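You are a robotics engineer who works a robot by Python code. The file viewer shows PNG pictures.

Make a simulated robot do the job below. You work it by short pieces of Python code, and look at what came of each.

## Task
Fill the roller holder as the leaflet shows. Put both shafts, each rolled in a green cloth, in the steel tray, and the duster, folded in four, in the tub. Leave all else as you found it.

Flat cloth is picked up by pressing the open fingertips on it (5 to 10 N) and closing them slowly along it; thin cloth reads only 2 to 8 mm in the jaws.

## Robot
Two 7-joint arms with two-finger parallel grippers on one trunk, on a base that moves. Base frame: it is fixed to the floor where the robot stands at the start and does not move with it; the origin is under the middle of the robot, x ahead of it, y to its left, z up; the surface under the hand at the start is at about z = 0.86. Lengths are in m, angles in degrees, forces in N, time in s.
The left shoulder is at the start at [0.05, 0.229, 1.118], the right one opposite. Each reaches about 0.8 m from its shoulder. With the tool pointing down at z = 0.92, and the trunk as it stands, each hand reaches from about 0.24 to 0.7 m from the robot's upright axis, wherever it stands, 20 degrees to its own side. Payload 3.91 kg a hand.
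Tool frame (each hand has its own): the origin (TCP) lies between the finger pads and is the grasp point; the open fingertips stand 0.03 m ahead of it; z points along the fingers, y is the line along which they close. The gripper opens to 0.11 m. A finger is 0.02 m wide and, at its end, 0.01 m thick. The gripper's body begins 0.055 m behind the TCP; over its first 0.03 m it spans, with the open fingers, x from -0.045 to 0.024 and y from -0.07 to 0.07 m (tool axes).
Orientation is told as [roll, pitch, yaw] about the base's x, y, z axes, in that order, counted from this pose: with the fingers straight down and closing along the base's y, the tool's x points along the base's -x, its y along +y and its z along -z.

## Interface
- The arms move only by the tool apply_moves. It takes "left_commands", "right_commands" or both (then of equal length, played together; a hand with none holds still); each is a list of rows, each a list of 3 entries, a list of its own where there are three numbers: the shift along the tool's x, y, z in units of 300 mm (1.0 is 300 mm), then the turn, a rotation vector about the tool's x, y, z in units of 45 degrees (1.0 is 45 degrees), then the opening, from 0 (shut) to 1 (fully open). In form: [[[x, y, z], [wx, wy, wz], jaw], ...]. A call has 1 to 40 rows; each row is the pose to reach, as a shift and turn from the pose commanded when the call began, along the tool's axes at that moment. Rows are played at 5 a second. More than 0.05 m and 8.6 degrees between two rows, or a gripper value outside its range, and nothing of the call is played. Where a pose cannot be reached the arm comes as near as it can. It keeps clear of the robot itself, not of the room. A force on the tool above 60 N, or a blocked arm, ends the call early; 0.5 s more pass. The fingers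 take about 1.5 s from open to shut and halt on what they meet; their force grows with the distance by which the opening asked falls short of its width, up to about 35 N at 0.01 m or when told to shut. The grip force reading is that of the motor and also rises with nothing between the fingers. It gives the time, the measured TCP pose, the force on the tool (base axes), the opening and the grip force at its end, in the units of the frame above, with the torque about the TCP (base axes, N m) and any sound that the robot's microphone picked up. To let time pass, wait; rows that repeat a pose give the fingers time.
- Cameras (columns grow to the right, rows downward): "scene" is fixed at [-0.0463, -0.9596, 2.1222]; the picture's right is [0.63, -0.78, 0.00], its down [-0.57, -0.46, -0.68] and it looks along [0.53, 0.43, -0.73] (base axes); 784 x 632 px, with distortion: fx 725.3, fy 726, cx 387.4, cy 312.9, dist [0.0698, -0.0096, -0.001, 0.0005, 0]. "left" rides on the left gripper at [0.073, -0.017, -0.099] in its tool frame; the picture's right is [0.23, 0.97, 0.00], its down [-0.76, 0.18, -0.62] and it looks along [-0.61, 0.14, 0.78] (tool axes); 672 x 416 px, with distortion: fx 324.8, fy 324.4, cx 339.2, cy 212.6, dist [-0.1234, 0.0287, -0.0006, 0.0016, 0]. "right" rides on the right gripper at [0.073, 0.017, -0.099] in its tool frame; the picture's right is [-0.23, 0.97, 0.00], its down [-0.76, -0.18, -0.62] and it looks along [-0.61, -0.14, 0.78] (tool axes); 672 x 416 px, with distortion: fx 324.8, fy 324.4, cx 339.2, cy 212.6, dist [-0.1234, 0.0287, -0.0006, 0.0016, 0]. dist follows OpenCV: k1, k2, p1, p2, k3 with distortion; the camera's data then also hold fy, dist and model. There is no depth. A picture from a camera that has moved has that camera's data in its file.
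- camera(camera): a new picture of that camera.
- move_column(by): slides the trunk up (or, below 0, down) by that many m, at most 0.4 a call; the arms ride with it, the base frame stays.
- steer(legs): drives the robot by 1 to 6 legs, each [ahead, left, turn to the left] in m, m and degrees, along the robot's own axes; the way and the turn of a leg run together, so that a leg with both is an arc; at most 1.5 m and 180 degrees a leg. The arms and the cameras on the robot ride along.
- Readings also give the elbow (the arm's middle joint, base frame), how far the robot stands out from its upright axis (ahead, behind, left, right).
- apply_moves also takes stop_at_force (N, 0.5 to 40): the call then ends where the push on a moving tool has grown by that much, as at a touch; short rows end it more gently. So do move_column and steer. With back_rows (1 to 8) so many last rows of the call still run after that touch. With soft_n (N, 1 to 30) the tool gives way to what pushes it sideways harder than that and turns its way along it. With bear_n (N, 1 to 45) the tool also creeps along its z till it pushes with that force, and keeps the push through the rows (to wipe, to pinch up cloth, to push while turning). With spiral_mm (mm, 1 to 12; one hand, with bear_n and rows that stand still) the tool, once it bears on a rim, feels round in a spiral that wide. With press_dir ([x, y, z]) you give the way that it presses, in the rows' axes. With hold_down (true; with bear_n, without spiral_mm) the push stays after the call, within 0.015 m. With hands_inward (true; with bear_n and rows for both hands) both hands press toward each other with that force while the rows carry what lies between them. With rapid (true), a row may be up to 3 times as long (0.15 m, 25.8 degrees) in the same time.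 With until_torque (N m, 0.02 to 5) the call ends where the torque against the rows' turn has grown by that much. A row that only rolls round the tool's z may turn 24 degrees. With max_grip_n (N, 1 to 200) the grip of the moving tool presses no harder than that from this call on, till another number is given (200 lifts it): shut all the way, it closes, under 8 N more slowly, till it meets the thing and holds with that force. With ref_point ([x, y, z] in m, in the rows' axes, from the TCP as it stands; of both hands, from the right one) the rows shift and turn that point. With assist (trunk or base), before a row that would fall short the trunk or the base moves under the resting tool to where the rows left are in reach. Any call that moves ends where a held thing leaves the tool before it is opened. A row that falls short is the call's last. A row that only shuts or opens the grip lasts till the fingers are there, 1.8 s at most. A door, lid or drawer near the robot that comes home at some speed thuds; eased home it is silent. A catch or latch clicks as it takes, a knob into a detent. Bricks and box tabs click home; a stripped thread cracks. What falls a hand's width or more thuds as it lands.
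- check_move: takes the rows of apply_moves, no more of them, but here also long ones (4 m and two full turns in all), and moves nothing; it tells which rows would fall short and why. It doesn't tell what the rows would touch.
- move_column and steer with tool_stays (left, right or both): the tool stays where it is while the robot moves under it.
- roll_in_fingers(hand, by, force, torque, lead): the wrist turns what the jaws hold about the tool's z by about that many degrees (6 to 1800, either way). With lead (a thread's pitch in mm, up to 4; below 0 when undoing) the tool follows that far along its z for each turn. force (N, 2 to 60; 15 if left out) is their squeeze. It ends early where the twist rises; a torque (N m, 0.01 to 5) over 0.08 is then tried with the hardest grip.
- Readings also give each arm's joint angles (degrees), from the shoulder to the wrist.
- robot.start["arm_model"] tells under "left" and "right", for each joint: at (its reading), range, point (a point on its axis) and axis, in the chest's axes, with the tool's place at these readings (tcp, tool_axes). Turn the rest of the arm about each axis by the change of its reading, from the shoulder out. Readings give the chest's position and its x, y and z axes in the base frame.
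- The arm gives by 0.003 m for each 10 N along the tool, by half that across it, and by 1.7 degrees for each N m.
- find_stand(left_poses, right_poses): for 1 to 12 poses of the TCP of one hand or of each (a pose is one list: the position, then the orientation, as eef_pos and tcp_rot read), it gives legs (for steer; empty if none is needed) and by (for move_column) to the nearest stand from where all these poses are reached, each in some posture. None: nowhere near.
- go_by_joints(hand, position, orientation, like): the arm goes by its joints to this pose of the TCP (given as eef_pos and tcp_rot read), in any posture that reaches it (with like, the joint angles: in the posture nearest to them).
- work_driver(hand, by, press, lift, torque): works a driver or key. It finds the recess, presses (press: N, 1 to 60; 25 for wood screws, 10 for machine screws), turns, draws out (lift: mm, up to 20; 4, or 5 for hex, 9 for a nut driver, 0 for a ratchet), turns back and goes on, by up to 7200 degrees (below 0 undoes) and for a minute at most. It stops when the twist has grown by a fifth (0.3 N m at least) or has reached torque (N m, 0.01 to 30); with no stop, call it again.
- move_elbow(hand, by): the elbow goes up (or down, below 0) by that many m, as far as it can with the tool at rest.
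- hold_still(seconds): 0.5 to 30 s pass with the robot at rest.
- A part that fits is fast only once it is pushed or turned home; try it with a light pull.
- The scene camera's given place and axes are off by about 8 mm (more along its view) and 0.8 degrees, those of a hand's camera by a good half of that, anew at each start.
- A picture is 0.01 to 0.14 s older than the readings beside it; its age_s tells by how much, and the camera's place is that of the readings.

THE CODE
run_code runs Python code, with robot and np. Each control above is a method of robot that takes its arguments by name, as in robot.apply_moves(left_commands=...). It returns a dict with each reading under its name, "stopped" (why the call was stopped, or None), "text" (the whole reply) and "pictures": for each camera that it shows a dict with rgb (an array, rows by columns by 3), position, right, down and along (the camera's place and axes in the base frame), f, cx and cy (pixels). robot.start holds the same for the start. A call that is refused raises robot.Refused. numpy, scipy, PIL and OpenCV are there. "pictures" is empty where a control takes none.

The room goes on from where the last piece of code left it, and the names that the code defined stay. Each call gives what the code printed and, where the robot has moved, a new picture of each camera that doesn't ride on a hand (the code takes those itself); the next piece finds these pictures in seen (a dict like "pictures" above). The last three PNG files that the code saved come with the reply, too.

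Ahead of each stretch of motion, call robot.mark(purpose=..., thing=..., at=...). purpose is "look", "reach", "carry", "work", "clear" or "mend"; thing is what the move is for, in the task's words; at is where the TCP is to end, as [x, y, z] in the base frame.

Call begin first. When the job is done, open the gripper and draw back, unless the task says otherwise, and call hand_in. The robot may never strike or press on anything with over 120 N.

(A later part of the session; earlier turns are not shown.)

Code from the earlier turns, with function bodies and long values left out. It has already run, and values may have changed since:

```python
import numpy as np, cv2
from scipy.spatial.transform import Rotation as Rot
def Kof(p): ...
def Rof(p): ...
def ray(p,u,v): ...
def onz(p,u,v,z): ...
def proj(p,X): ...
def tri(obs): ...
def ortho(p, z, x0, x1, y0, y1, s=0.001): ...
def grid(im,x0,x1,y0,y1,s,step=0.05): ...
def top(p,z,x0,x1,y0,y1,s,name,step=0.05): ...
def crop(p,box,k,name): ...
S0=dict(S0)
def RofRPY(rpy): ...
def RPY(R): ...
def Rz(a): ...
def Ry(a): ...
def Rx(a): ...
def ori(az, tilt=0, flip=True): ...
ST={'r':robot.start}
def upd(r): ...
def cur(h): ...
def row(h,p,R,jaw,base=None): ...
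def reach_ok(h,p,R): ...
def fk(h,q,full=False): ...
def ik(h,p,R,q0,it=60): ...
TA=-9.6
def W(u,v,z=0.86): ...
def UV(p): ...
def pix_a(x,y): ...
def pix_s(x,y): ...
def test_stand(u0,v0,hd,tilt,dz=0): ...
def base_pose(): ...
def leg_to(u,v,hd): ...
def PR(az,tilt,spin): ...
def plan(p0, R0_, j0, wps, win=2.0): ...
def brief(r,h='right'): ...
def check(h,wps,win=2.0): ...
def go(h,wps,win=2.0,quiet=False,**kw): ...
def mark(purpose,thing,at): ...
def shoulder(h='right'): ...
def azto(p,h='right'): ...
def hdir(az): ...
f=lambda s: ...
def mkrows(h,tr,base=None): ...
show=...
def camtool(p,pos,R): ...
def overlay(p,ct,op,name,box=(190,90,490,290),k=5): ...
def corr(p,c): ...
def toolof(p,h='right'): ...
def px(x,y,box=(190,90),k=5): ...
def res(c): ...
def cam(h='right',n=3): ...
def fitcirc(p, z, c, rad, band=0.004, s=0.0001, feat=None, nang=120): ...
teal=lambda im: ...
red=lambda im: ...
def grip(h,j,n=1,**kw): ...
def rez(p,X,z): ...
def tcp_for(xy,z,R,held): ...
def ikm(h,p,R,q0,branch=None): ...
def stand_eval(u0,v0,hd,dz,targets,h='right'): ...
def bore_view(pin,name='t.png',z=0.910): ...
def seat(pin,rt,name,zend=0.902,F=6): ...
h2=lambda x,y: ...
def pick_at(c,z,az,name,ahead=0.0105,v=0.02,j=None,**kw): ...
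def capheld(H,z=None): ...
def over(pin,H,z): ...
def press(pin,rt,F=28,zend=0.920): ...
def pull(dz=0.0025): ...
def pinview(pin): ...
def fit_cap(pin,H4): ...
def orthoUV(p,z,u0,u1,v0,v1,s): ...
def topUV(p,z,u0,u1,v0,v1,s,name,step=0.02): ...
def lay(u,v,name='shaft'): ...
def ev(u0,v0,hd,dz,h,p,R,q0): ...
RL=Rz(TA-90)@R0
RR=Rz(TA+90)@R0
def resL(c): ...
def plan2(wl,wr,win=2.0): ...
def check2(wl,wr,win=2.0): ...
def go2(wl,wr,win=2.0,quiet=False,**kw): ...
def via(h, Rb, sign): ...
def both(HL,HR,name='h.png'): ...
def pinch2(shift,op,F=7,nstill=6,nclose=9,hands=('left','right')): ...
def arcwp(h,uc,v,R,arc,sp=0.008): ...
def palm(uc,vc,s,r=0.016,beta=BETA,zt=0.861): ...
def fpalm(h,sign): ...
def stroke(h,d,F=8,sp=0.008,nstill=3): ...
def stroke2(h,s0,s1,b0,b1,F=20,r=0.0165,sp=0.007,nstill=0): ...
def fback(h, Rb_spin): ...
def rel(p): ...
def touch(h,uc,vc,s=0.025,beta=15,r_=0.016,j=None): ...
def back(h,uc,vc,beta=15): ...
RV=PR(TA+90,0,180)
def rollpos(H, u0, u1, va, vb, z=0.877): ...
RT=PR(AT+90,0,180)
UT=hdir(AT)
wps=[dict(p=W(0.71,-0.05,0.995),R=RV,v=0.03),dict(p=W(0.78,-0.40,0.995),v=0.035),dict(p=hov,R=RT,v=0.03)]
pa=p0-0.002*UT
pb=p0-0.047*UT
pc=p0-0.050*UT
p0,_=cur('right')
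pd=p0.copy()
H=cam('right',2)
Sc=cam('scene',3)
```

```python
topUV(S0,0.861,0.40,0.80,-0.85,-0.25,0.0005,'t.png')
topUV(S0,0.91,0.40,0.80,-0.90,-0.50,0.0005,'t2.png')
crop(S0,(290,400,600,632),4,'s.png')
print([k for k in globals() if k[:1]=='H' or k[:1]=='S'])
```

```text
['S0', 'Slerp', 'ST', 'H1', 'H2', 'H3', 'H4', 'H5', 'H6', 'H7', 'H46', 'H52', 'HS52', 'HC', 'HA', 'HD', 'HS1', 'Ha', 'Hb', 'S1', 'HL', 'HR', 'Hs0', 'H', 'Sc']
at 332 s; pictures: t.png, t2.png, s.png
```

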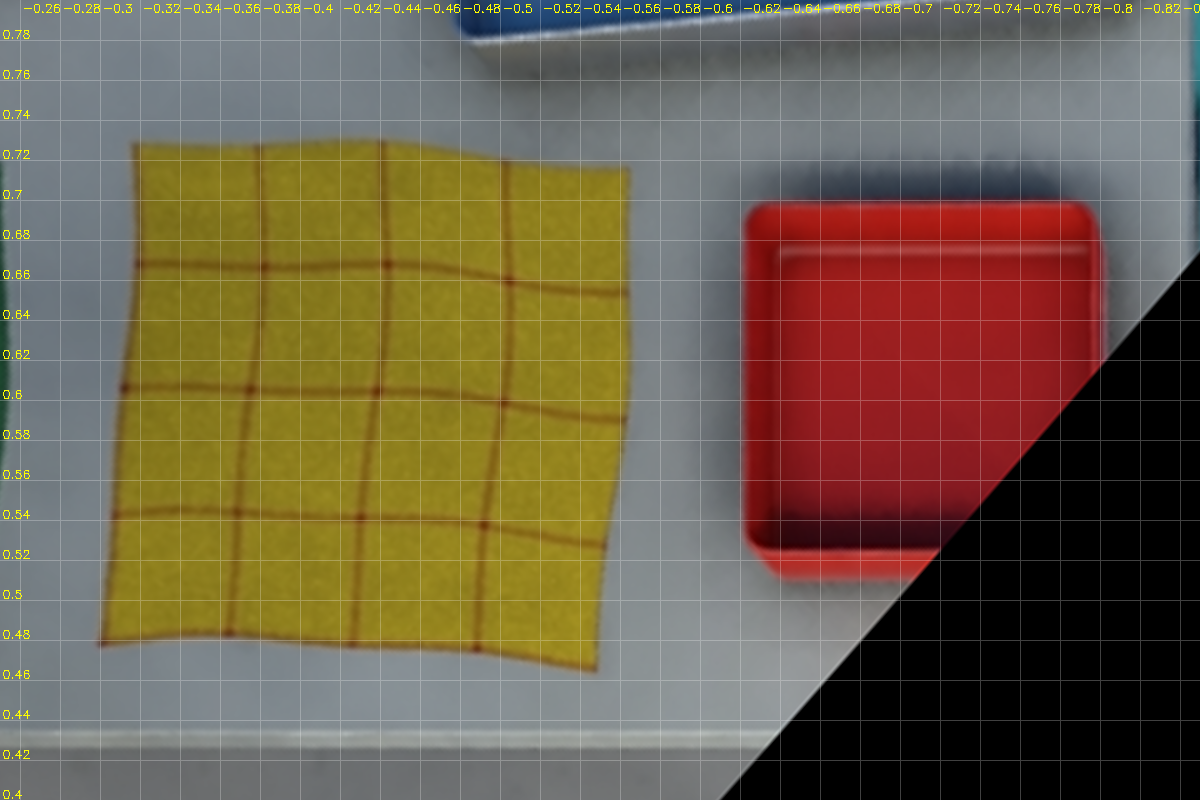

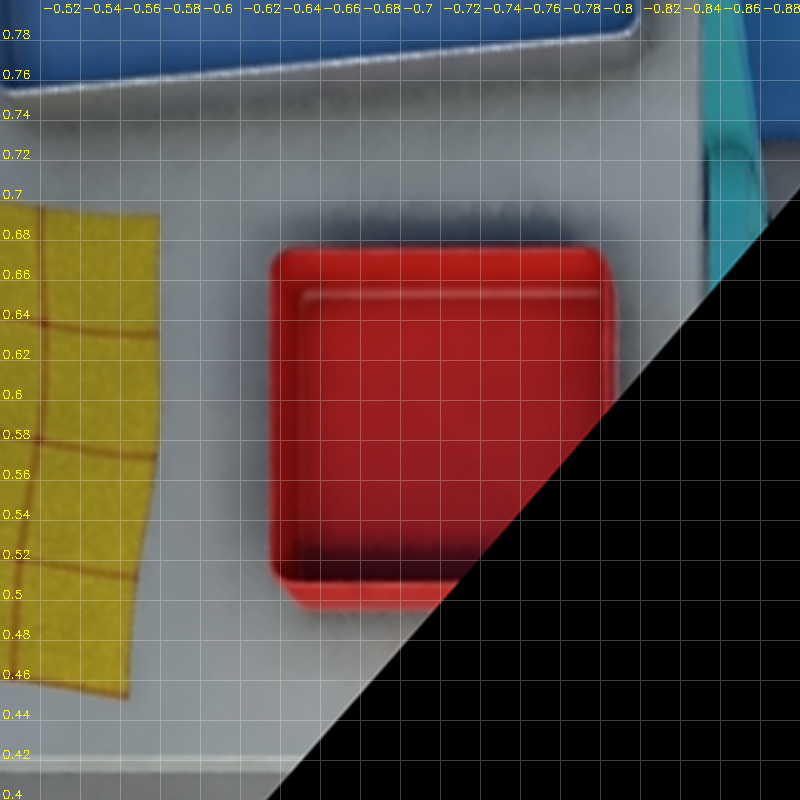

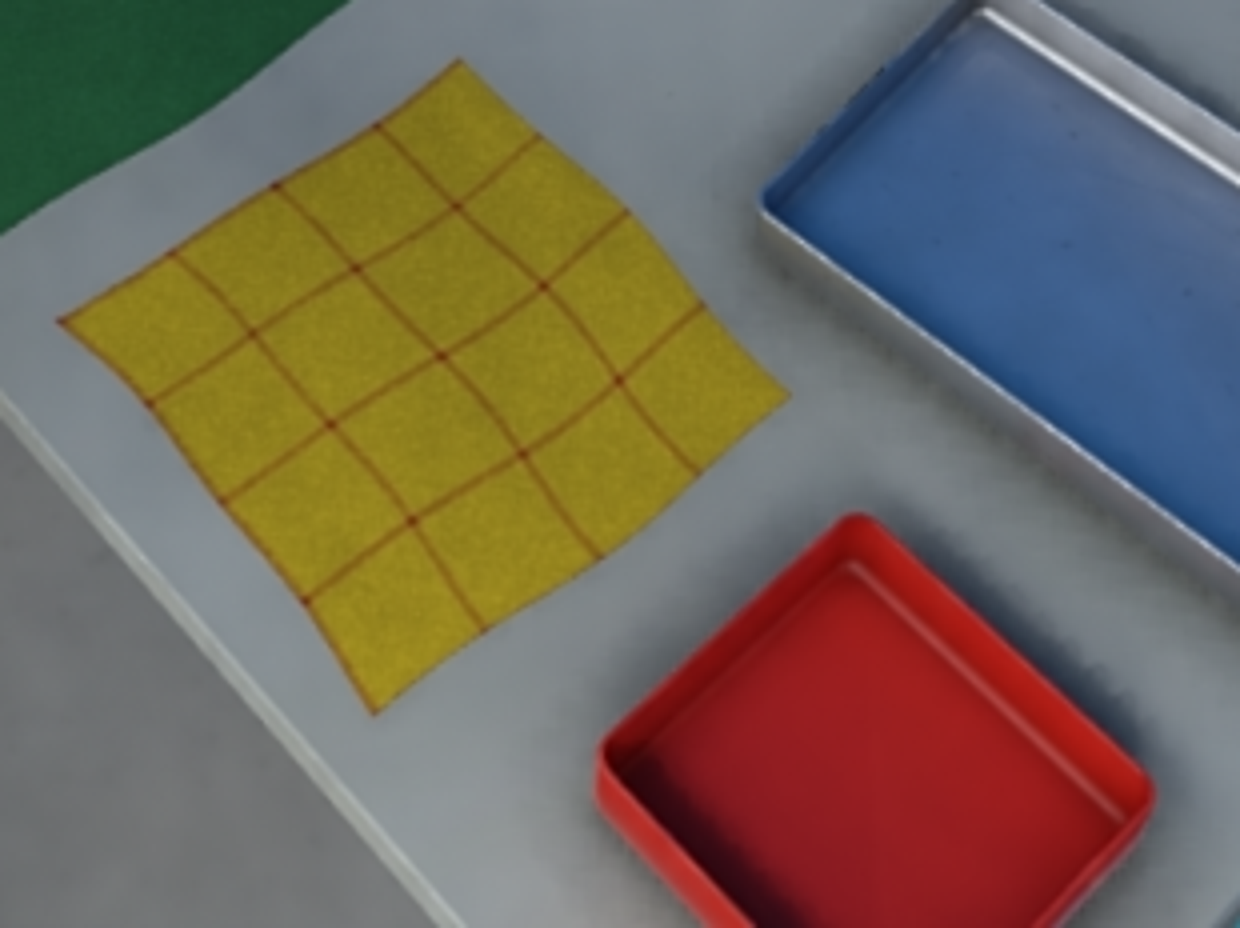

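```python
DA=-3.5
UD=hdir(TA+DA); VD=hdir(TA+DA+90)
print(UD,VD)
CD=W(0.596,-0.428,0.861)
RLd=Rz(DA)@RL; RRd=Rz(DA)@RR
def tiltv(R,t):  # fingers lean to point ahead (+UD) by t degrees
    return Rot.from_rotvec(-VD*np.radians(t)).as_matrix()@R
print(tiltv(RLd,30)[:,2])
ql=np.array([112.0, 57.9, -104.3, 105.8, -77.5, 91.4, 136.4]); qr=np.array([100,70,-90,100,-80,90,140.])
for u0,v0 in [(0.10,-0.398),(0.06,-0.395)]:
    print('stand',u0,v0)
    for h,s,R,q0 in [('left',1,RLd,ql),('right',-1,RRd,qr)]:
        for du,z,t in [(0,0.89,0),(0,1.02,0),(-0.11,0.90,0),(-0.11,0.90,25)]:
            p=CD+s*0.09*VD+du*UD; p[2]=z
            q=ev(u0,v0,DA,0,h,p,tiltv(R,t),q0)
```

```text
[ 0.97397597 -0.22665131  0.        ] [0.22665131 0.97397597 0.        ]
[ 0.48698798 -0.11332565 -0.8660254 ]
stand 0.1 -0.398
left [ 0.601 -0.338  0.89 ] [ 100.   23. -111.   87.  -80.   74.  151.] err 0.0 margin 21 [ 0.46 -0.09  1.16]
left [ 0.601 -0.338  1.02 ] [ 114.   23. -109.   85.  -67.   84.  147.] err 0.0 margin 25 [ 0.44 -0.09  1.23]
left [ 0.492 -0.331  0.9  ] [ 117.   24. -127.  114.  -74.   59.  168.] err 0.0 margin 4 [ 0.43 -0.08  1.24]
left [ 0.492 -0.331  0.9  ] [  52.   29.  -63.  130. -139.  111.  167.] err 0.0 margin 4 [ 0.4  -0.05  0.96]
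right [ 0.591 -0.518  0.89 ] [  96.   24. -106.   87.  -83.   77.  152.] err 0.0 margin 20 [ 0.42 -0.76  1.15]
right [ 0.591 -0.518  1.02 ] [ 113.   23. -106.   85.  -68.   85.  148.] err 0.0 margin 24 [ 0.4  -0.75  1.23]
right [ 0.481 -0.511  0.9  ] [ 79.  33. -83. 114. -98.  94. 170.] err 0.1 margin 2 [ 0.39 -0.8   1.07]
right [ 0.481 -0.511  0.9  ] [  52.   29.  -63.  130. -140.  111.  167.] err 0.0 margin 4 [ 0.35 -0.78  0.95]
stand 0.06 -0.395
left [ 0.601 -0.338  0.89 ] [  93.   20. -102.   75.  -84.   80.  144.] err 0.0 margin 28 [ 0.43 -0.1   1.13]
left [ 0.601 -0.338  1.02 ] [ 110.   19. -106.   73.  -69.   88.  141.] err 0.0 margin 27 [ 0.41 -0.11  1.22]
left [ 0.492 -0.331  0.9  ] [ 112.   24. -122.  105.  -75.   64.  162.] err 0.0 margin 10 [ 0.4  -0.07  1.22]
left [ 0.492 -0.331  0.9  ] [  55.   29.  -63.  122. -138.  106.  163.] err 0.0 margin 9 [ 0.37 -0.05  0.97]
right [ 0.591 -0.518  0.89 ] [  93.   20. -103.   75.  -84.   80.  144.] err 0.0 margin 28 [ 0.39 -0.73  1.13]
right [ 0.591 -0.518  1.02 ] [ 111.   19. -107.   73.  -68.   87.  141.] err 0.0 margin 28 [ 0.37 -0.73  1.22]
right [ 0.481 -0.511  0.9  ] [ 101.   29. -109.  105.  -84.   75.  164.] err 0.0 margin 8 [ 0.36 -0.78  1.17]
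right [ 0.481 -0.511  0.9  ] [  55.   29.  -63.  122. -138.  106.  163.] err 0.0 margin 9 [ 0.32 -0.78  0.97]
at 332 s; pictures: none, as the robot has not moved
```

```python
RRd=Rz(DA)@RV
q=np.array(ST['r']['right_joint angles'])
pw=W(0.64,-0.535,0.99)
for s in np.linspace(0,1,5):
    q=ev(0.201+(0.06-0.201)*s,-0.259+(-0.395+0.259)*s,63.8+(DA-63.8)*s,0,'right',pw,RRd,q)
for h,s,R,q0 in [('left',1,RLd,ql),('right',-1,RRd,q)]:
    for du,z,t in [(0,0.89,0),(0.045,1.01,0),(-0.08,0.90,25)]:
        p=CD+s*0.095*VD+du*UD; p[2]=z
        ev(0.06,-0.395,DA,0,h,p,tiltv(R,t),q0)
p0,_=cur('right'); pu=p0.copy(); pu[2]=0.96
wps=[dict(p=pu,v=0.02),dict(p=pw,R=RRd,j=0.04/0.11)]
check('right',wps); print(leg_to(0.06,-0.395,DA))
```

```text
right [ 0.64  -0.535  0.99 ] [ -29.  147. -115.  122.   47.   56. -172.] err 16.2 margin 0 [ 0.64 -0.3   1.34]
right [ 0.64  -0.535  0.99 ] [ 74. 136. -72. 128. -77.  89. -46.] err 0.0 margin 11 [ 0.4  -0.72  1.18]
right [ 0.64  -0.535  0.99 ] [ 27.  96. -19. 116. -81.  95. -33.] err 0.0 margin 20 [ 0.45 -0.76  1.15]
right [ 0.64  -0.535  0.99 ] [ 93.  54. -84.  93. -88.  99. -34.] err 0.0 margin 16 [ 0.44 -0.76  1.13]
right [ 0.64  -0.535  0.99 ] [ 102.   14. -101.   57.  -76.   89.  -49.] err 0.0 margin 26 [ 0.39 -0.7   1.18]
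left [ 0.602 -0.333  0.89 ] [  94.   21. -104.   76.  -83.   79.  144.] err 0.0 margin 28 [ 0.43 -0.1   1.13]
left [ 0.647 -0.336  1.01 ] [ 107.   13. -107.   57.  -69.   88.  131.] err 0.0 margin 27 [ 0.42 -0.14  1.2 ]
left [ 0.522 -0.328  0.9  ] [  58.   30.  -63.  116. -136.  102.  159.] err 0.0 margin 13 [ 0.37 -0.05  0.98]
right [ 0.59  -0.523  0.89 ] [  96.   20. -106.   76.  -81.   77.  -37.] err 0.0 margin 38 [ 0.39 -0.73  1.14]
right [ 0.635 -0.526  1.01 ] [ 108.   13. -109.   57.  -68.   87.  -49.] err 0.0 margin 28 [ 0.39 -0.69  1.21]
right [ 0.51  -0.518  0.9  ] [  97.   33. -107.  116. -116.   74.   -1.] err 0.0 margin 28 [ 0.36 -0.79  1.15]
12 rows: right hand would fall short: row 8, 9, 10, 11, 12 (row 8: joint 2, 6 at its end (1 is at the shoulder); short by 0.016 m and 0.0 degrees; another posture of the arm reaches the last pose; with assist the robot looks for a place from which the rows are in reach)
[-0.20184704625612027, -0.0496401358642626, -67.27524958240423]
at 332 s; pictures: scene
```

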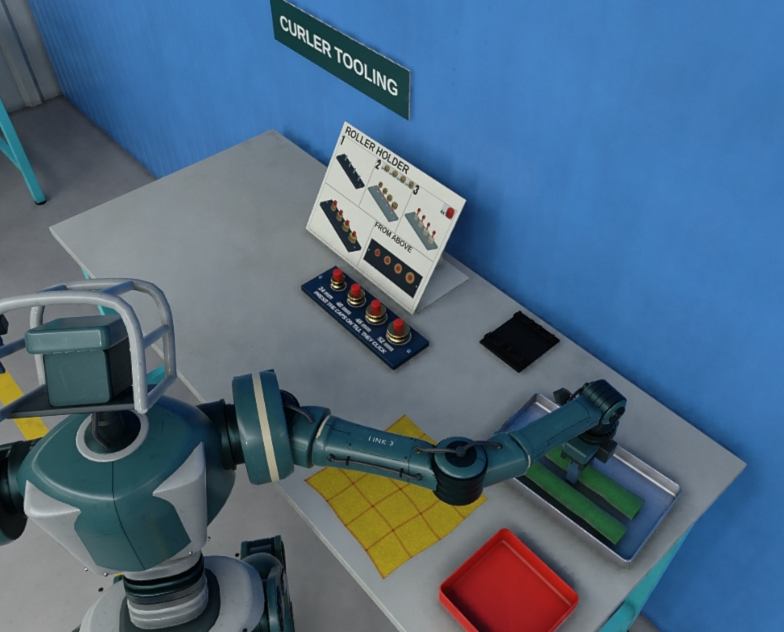

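```python
for uv in [(0.67,-0.50),(0.665,-0.46),(0.66,-0.42),(0.66,-0.38)]:
    pw=W(uv[0],uv[1],0.99)
    print(uv); wps=[dict(p=pu,v=0.02),dict(p=pw,R=RRd,j=0.04/0.11)]
    check('right',wps)
    q=np.array([90,130,-90,120,-87,86,-70.])
    for s in np.linspace(0,1,4):
        q=ev(0.201+(0.06-0.201)*s,-0.259+(-0.395+0.259)*s,63.8+(DA-63.8)*s,0,'right',pw,RRd,q)
```

```text
(0.67, -0.5)
11 rows: right hand would fall short: row 8, 9, 10, 11 (row 8: joint 2, 6 at its end (1 is at the shoulder); short by 0.017 m and 1.0 degrees; another posture of the arm reaches the last pose; with assist the robot looks for a place from which the rows are in reach)
right [ 0.67 -0.5   0.99] [ 96. 147. -78. 120. -85. 115. -49.] err 47.1 margin 0 [ 0.48 -0.62  1.1 ]
right [ 0.67 -0.5   0.99] [ 63. 113. -59. 120. -78.  90. -35.] err 0.0 margin 24 [ 0.47 -0.72  1.18]
right [ 0.67 -0.5   0.99] [ 93.  58. -83.  93. -88.  99. -32.] err 0.0 margin 16 [ 0.48 -0.73  1.13]
right [ 0.67 -0.5   0.99] [ 101.    2. -104.   37.  -73.   91.  -56.] err 0.0 margin 24 [ 0.4  -0.64  1.17]
(0.665, -0.46)
12 rows: right hand would fall short: row 9, 10, 11, 12 (row 9: joint 2, 6 at its end (1 is at the shoulder); short by 0.025 m and 1.0 degrees; another posture of the arm reaches the last pose; with assist the robot looks for a place from which the rows are in reach)
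right [ 0.665 -0.46   0.99 ] [ 99. 147. -77. 129. -84. 115. -41.] err 30.6 margin 0 [ 0.49 -0.62  1.08]
right [ 0.665 -0.46   0.99 ] [ 63. 107. -56. 123. -79.  93. -27.] err 0.0 margin 21 [ 0.5  -0.71  1.16]
right [ 0.665 -0.46   0.99 ] [ 90.  52. -79.  93. -89. 101. -27.] err 0.0 margin 14 [ 0.5  -0.7   1.12]
right [ 0.665 -0.46   0.99 ] [ 100.   -4. -102.   33.  -74.   91.  -54.] err 0.0 margin 19 [ 0.4  -0.61  1.17]
(0.66, -0.42)
13 rows: right hand would fall short: row 10, 11, 12, 13 (row 10: joint 2, 6 at its end (1 is at the shoulder); short by 0.02 m and 1.0 degrees; another posture of the arm reaches the last pose; with assist the robot looks for a place from which the rows are in reach)
right [ 0.66 -0.42  0.99] [104. 147. -77. 136. -83. 115. -34.] err 10.8 margin 0 [ 0.49 -0.62  1.06]
right [ 0.66 -0.42  0.99] [ 65.  98. -54. 124. -81.  97. -18.] err 0.0 margin 18 [ 0.53 -0.69  1.14]
right [ 0.66 -0.42  0.99] [ 96.  47. -87.  91. -86.  97. -23.] err 0.0 margin 18 [ 0.51 -0.68  1.14]
right [ 0.66 -0.42  0.99] [ 98. -11. -98.  25. -78.  93. -54.] err 0.0 margin 12 [ 0.4  -0.57  1.16]
(0.66, -0.38)
13 rows: every row is in reach
right [ 0.66 -0.38  0.99] [ 97. 145. -76. 140. -80. 106. -27.] err 0.0 margin 2 [ 0.5  -0.62  1.1 ]
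right [ 0.66 -0.38  0.99] [ 123.   89. -111.  122.  -83.  100.  -11.] err 0.0 margin 15 [ 0.57 -0.66  1.13]
right [ 0.66 -0.38  0.99] [ 113.   38. -113.   88.  -72.   83.  -23.] err 0.0 margin 32 [ 0.51 -0.64  1.21]
right [ 0.66 -0.38  0.99] [ 96. -23. -90.   8. -87.  94. -59.] err 5.0 margin 0 [ 0.38 -0.5   1.15]
at 332 s; pictures: scene
```

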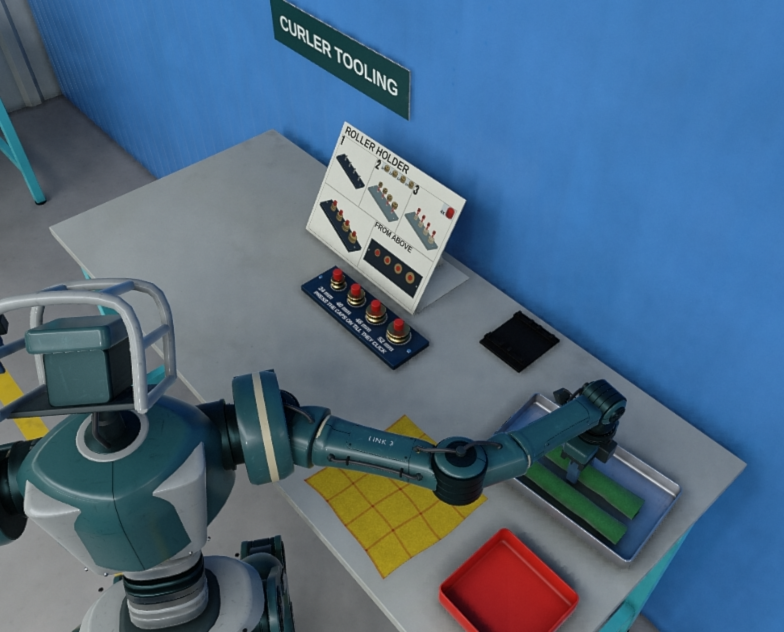

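```python
c,hd=base_pose()
pw=np.array([c[0],c[1],0])+Rz(hd)@np.array([0.33,-0.39,0.99])
Rw=Rz(hd-(TA+DA))@Rz(-35)@RRd
print(UV(pw),RPY(Rw),RPY(cur('right')[1]))
Rw=Rz(20)@RT
wps=[dict(p=pu,v=0.02),dict(p=W(0.84,-0.50,0.99),j=0.04/0.11),dict(p=pw,R=Rw)]
r=check('right',wps)
if 'every row' in r['text']:
    mark('clear','steel tray',pw)
    r=go('right',wps)
    mark('reach','duster',W(0.37,-0.80,0.99))
    r=upd(robot.steer(legs=[leg_to(0.06,-0.395,DA)])); brief(r,['left','right'])
    c,hd=base_pose(); print(UV(c),hd-TA,UV(cur('left')[0]),UV(cur('right')[0]))
```

```text
[ 0.69687057 -0.13517928  0.99      ] [  0.           0.         -70.82475042] [  0.   -0.1 -94.1]
18 rows: every row is in reach
t 335.5 stop=None | right pos [0.6627, -0.2499, 0.9873] rot [0.2, -0.2, -73.9] F [-0.2, 0.0, -0.3] T [-0.01, -0.03, 0.0] open 0.041 grip 0.0 q [76.0, 88.7, -62.9, 122.8, -83.3, 101.3, -17.3] elbow [0.6359, -0.5422, 1.1171]
right joints allow a turn about the tool's z of: [190.0, -150.0]
t 339.0 stop=None | left pos [0.4831, -0.2255, 1.0014] rot [-0.2, 0.0, -102.7] F [-0.6, -0.2, 0.5] T [0.03, -0.08, 0.0] open 0.0398 grip 0.1 q [112.3, 57.8, -104.1, 105.6, -77.2, 91.8, 136.4] elbow [0.3131, 0.021, 1.1792]
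right pos [0.2302, -0.8512, 0.9878] rot [0.2, -0.1, -140.7] F [0.1, 0.2, -0.1] T [-0.02, 0.01, 0.0] open 0.041 grip 0.1 q [76.0, 88.9, -62.9, 122.9, -83.3, 101.2, -17.3] elbow [-0.0501, -0.9429, 1.117]
[ 0.06064435 -0.39572818  1.1141    ] -2.974174989347059 [ 0.51394104 -0.14177612  1.0014    ] [ 0.36892984 -0.80088966  0.9878    ]
at 339 s; pictures: scene
```

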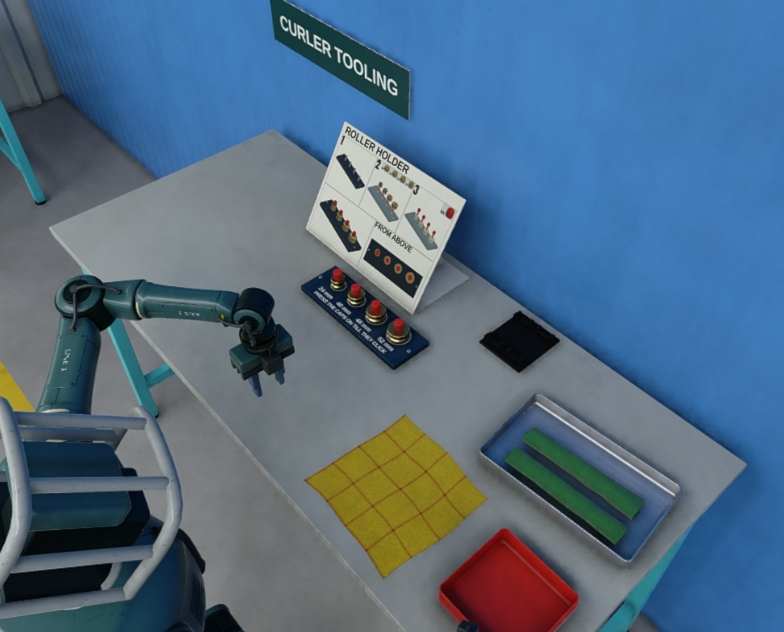

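```python
HL=cam('left',3); HR=cam('right',3); both(HL,HR)
Sc=cam('scene',3); crop(Sc,(470,370,700,580),5,'s.png')
SP=0.095
pl=CD+SP*VD; pl[2]=0.96; pr=CD-SP*VD; pr[2]=0.96
wl=[dict(p=pl,R=RLd,j=0.04/0.11)]; wr=[dict(p=W(0.55,-0.58,0.99),R=RRd),dict(p=pr,j=0.04/0.11)]
r=check2(wl,wr)
```

```text
11 rows every row is in reach
at 339 s; pictures: scene, h.png, s.png
```

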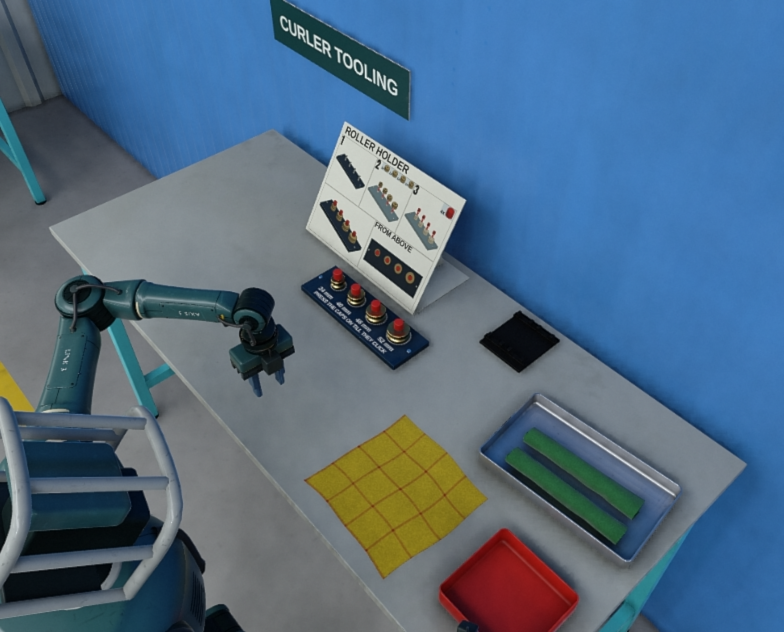

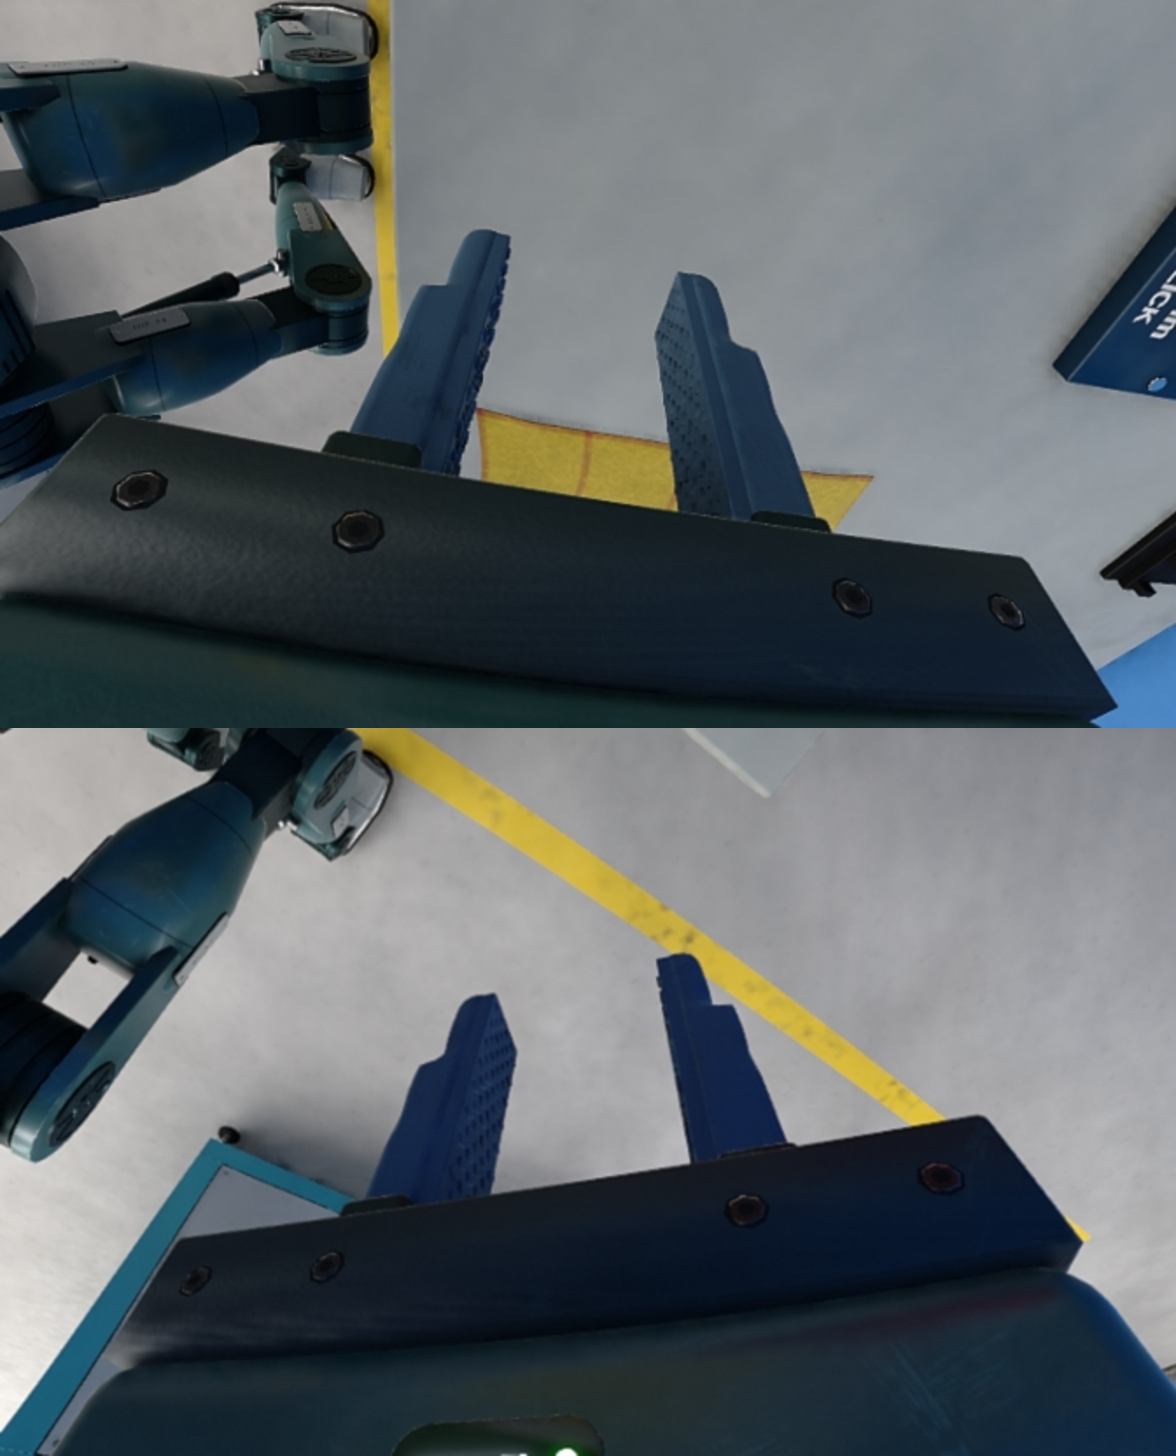

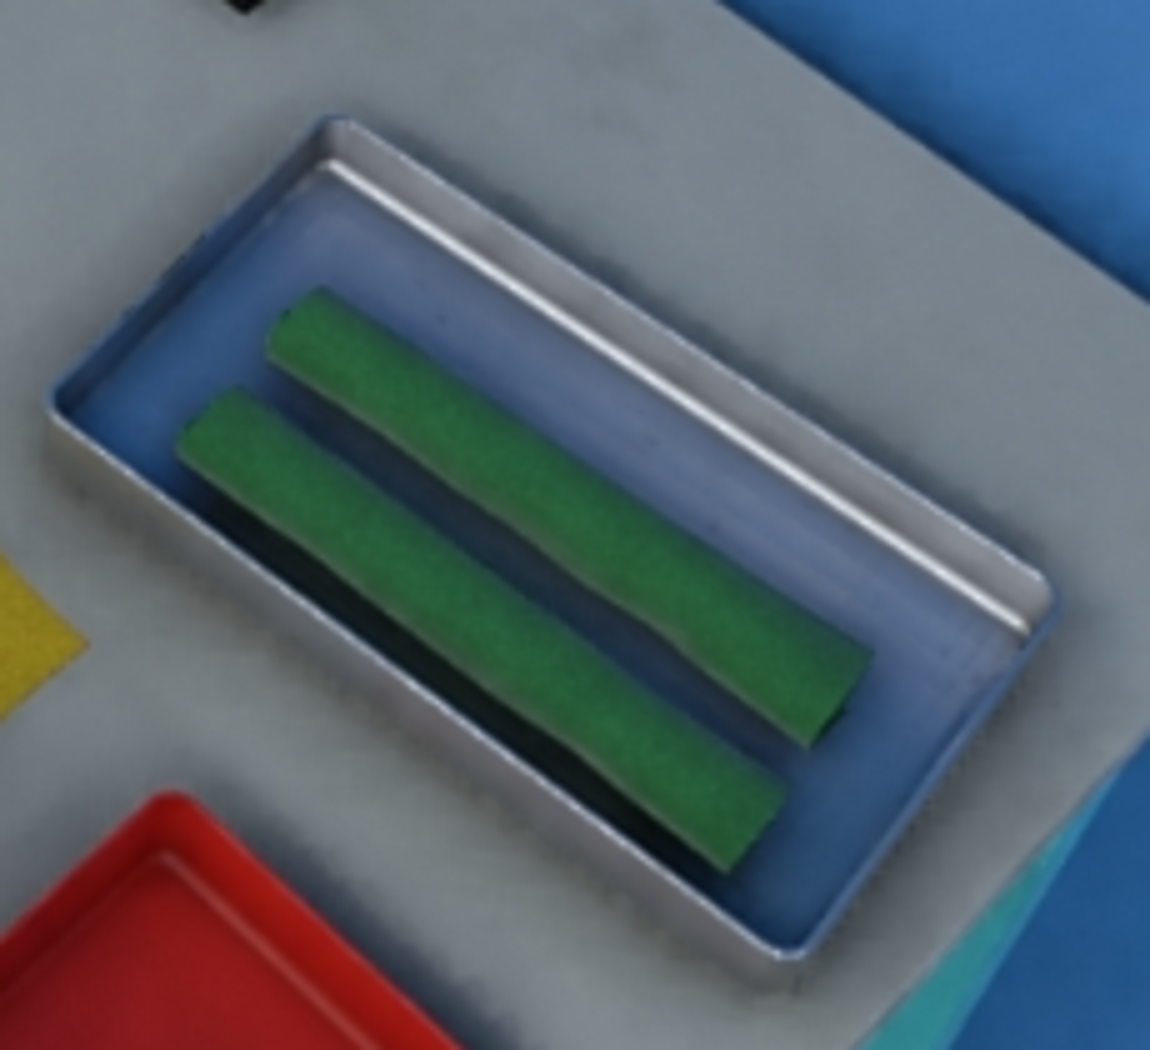

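```python
mark('reach','duster',pr)
wl=[dict(p=pl,R=RLd,j=0.044/0.11)]; wr=[dict(p=W(0.55,-0.58,0.99),R=RRd),dict(p=pr,j=0.044/0.11,v=0.03)]
r=go2(wl,wr)
HL=cam('left',3); HR=cam('right',3); both(HL,HR)
topUV(HL,0.861,0.44,0.76,-0.50,-0.26,0.0005,'t.png')
topUV(HR,0.861,0.44,0.76,-0.72,-0.42,0.0005,'t2.png')
print(UV(cur('left')[0]),UV(cur('right')[0]))
```

```text
t 341.8 stop=None | left pos [0.5376, -0.4298, 0.9604] rot [-0.1, 0.0, -103.3] F [-0.3, -0.1, 0.0] T [0.02, -0.04, -0.02] open 0.0428 grip 0.1 q [102.0, 20.1, -102.6, 75.0, -76.8, 85.1, 142.3] elbow [0.397, -0.165, 1.1721]
right pos [0.4943, -0.6141, 0.9595] rot [-0.3, -0.1, -103.2] F [0.2, 0.1, -0.2] T [-0.02, 0.02, 0.0] open 0.0439 grip 0.1 q [87.1, 21.9, -78.8, 76.3, -94.9, 99.4, -35.6] elbow [0.2588, -0.794, 1.1039]
left joints allow a turn about the tool's z of: [310.0, -30.0]
right joints allow a turn about the tool's z of: [210.0, -130.0]
[ 0.60174868 -0.33412622  0.9604    ] [ 0.58979053 -0.52306637  0.9595    ]
at 342 s; pictures: scene, h.png, t.png, t2.png
```

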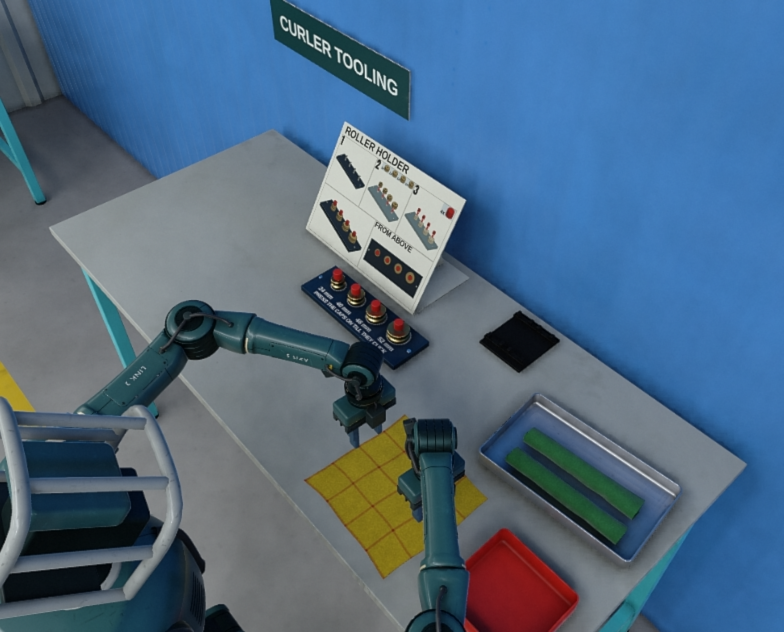

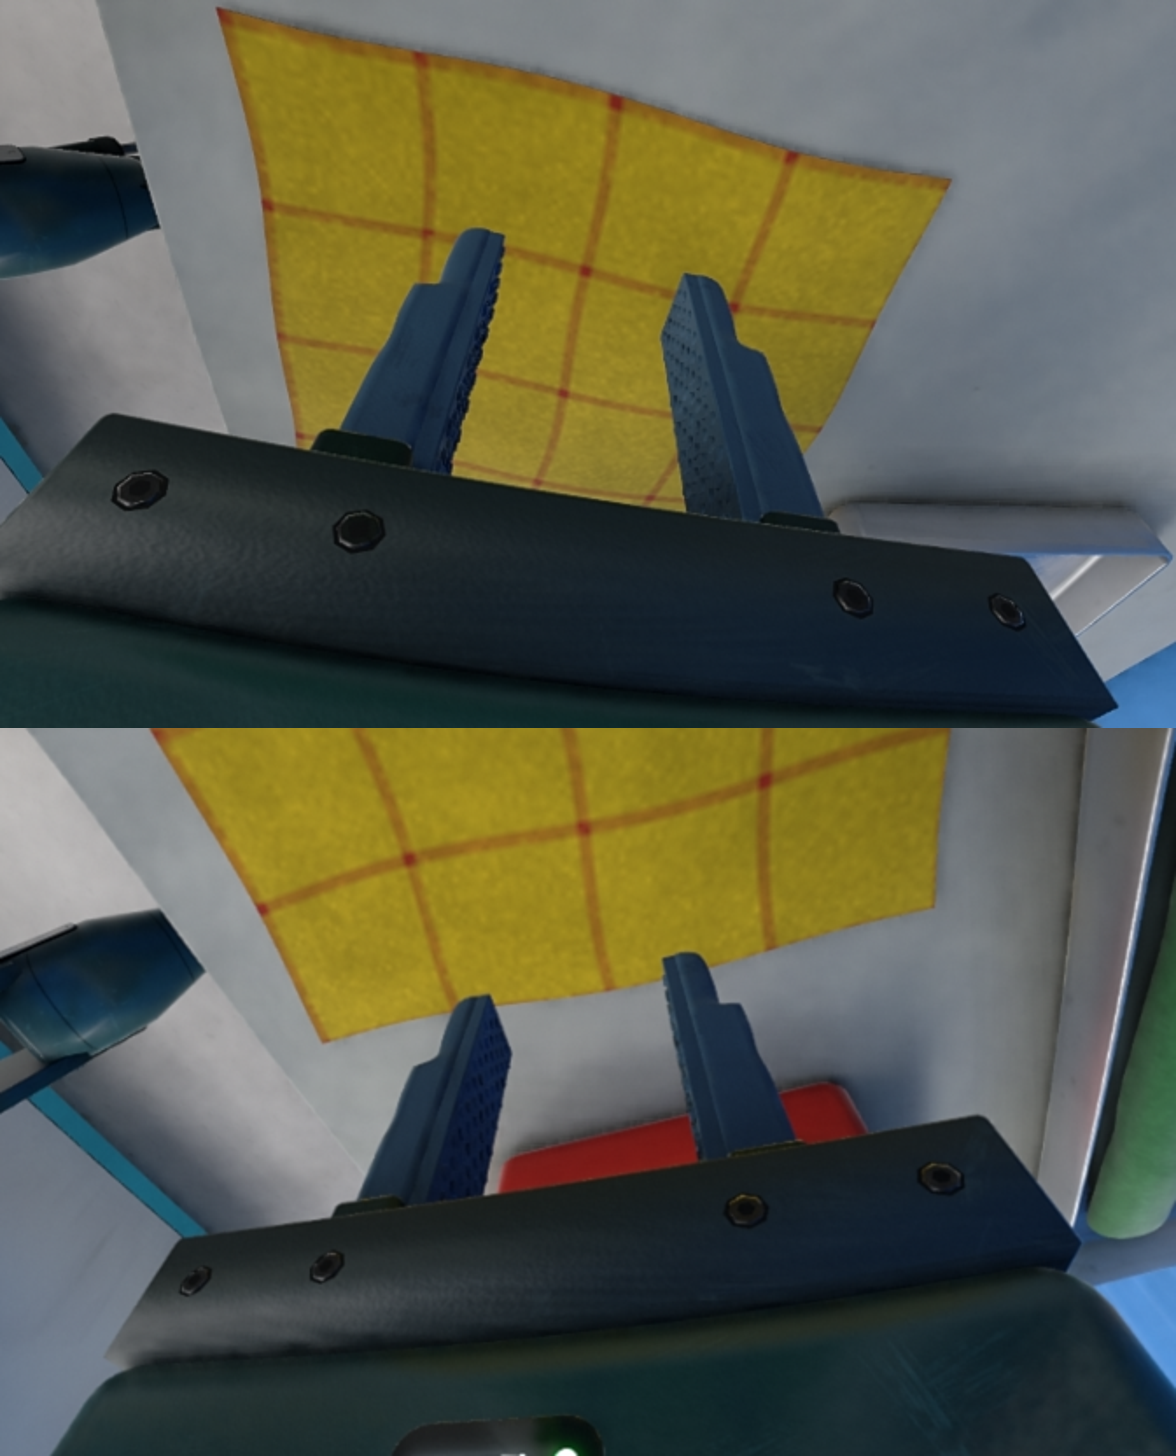

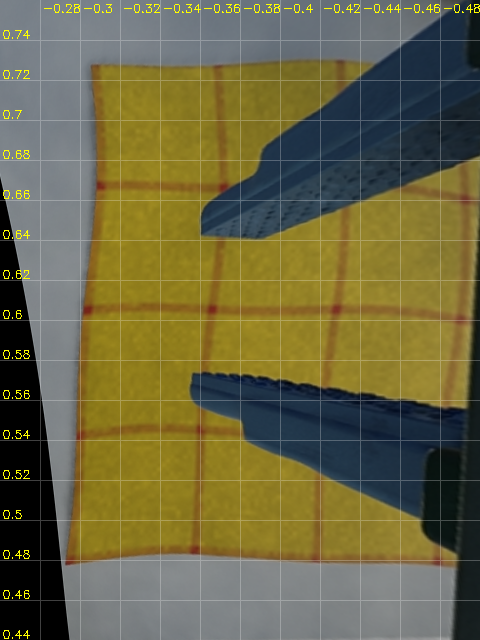

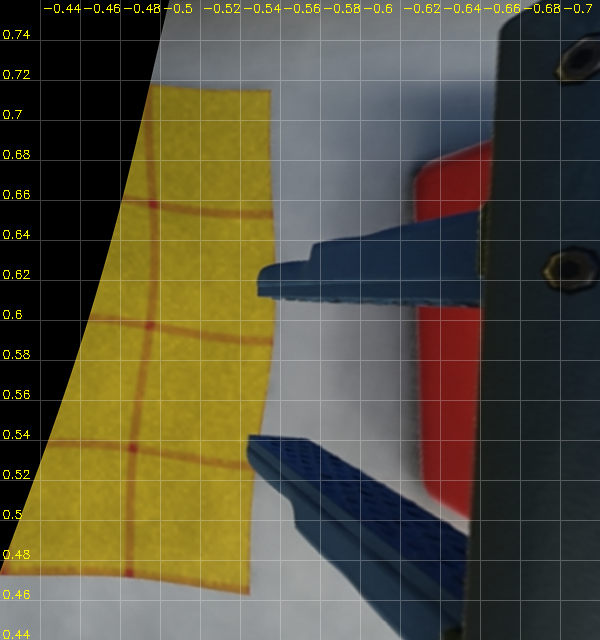

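```python
pl=W(0.6048,-0.335,0.8955); pr=W(0.591,-0.525,0.8955)
mark('reach','duster',pr)
r=go2([dict(p=pl+[0,0,0.02],R=RLd,v=0.025),dict(p=pl,v=0.012)],[dict(p=pr+[0,0,0.02],R=RRd,v=0.025),dict(p=pr,v=0.012)],win=1.5)
print(UV(cur('left')[0]),UV(cur('right')[0]))
mark('work','duster',W(0.591,-0.525,0.891))
r=pinch2(np.zeros(3),0.044)
HL=cam('left',2); HR=cam('right',2); both(HL,HR)
Sc=cam('scene',3); crop(Sc,(290,380,530,600),4.5,'s.png')
```

```text
t 343.3 stop=None | left pos [0.5405, -0.4312, 0.895] rot [-0.1, 0.1, -102.8] F [-0.5, -0.3, 0.5] T [0.04, -0.07, -0.01] open 0.0428 grip 0.0 q [95.9, 19.3, -105.2, 74.1, -80.8, 79.0, 142.9] elbow [0.402, -0.1711, 1.1402]
right pos [0.4952, -0.6167, 0.8955] rot [0.5, 0.1, -103.2] F [0.3, 0.2, 0.0] T [-0.03, 0.04, 0.01] open 0.0439 grip 0.2 q [81.3, 22.8, -81.7, 77.0, -99.3, 92.6, -35.9] elbow [0.254, -0.7981, 1.0728]
left joints allow a turn about the tool's z of: [310.0, -30.0]
right joints allow a turn about the tool's z of: [210.0, -130.0]
[ 0.60484154 -0.33502298  0.895     ] [ 0.59111152 -0.52547987  0.8955    ]
t 348.6 stop=None | left pos [0.5395, -0.4308, 0.8911] rot [0.5, 0.1, -102.9] F [-0.3, 0.1, 6.2] T [0.06, -0.09, -0.01] open 0.0022 grip 34.2 q [95.5, 19.5, -105.5, 74.6, -81.6, 78.2, 143.4] elbow [0.4018, -0.17, 1.138]
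right pos [0.4957, -0.6161, 0.892] rot [0.4, 0.2, -102.8] F [-0.4, 0.6, 6.6] T [-0.05, 0.07, 0.0] open 0.0022 grip 35.4 q [80.9, 22.6, -81.8, 76.5, -99.3, 92.2, -36.7] elbow [0.254, -0.7971, 1.0708]
left_mean force: [-0.17, -0.09, 6.45]
right_mean force: [-0.28, 0.28, 6.42]
left joints allow a turn about the tool's z of: [310.0, -30.0]
right joints allow a turn about the tool's z of: [210.0, -130.0]
at 349 s; pictures: scene, h.png, s.png
```

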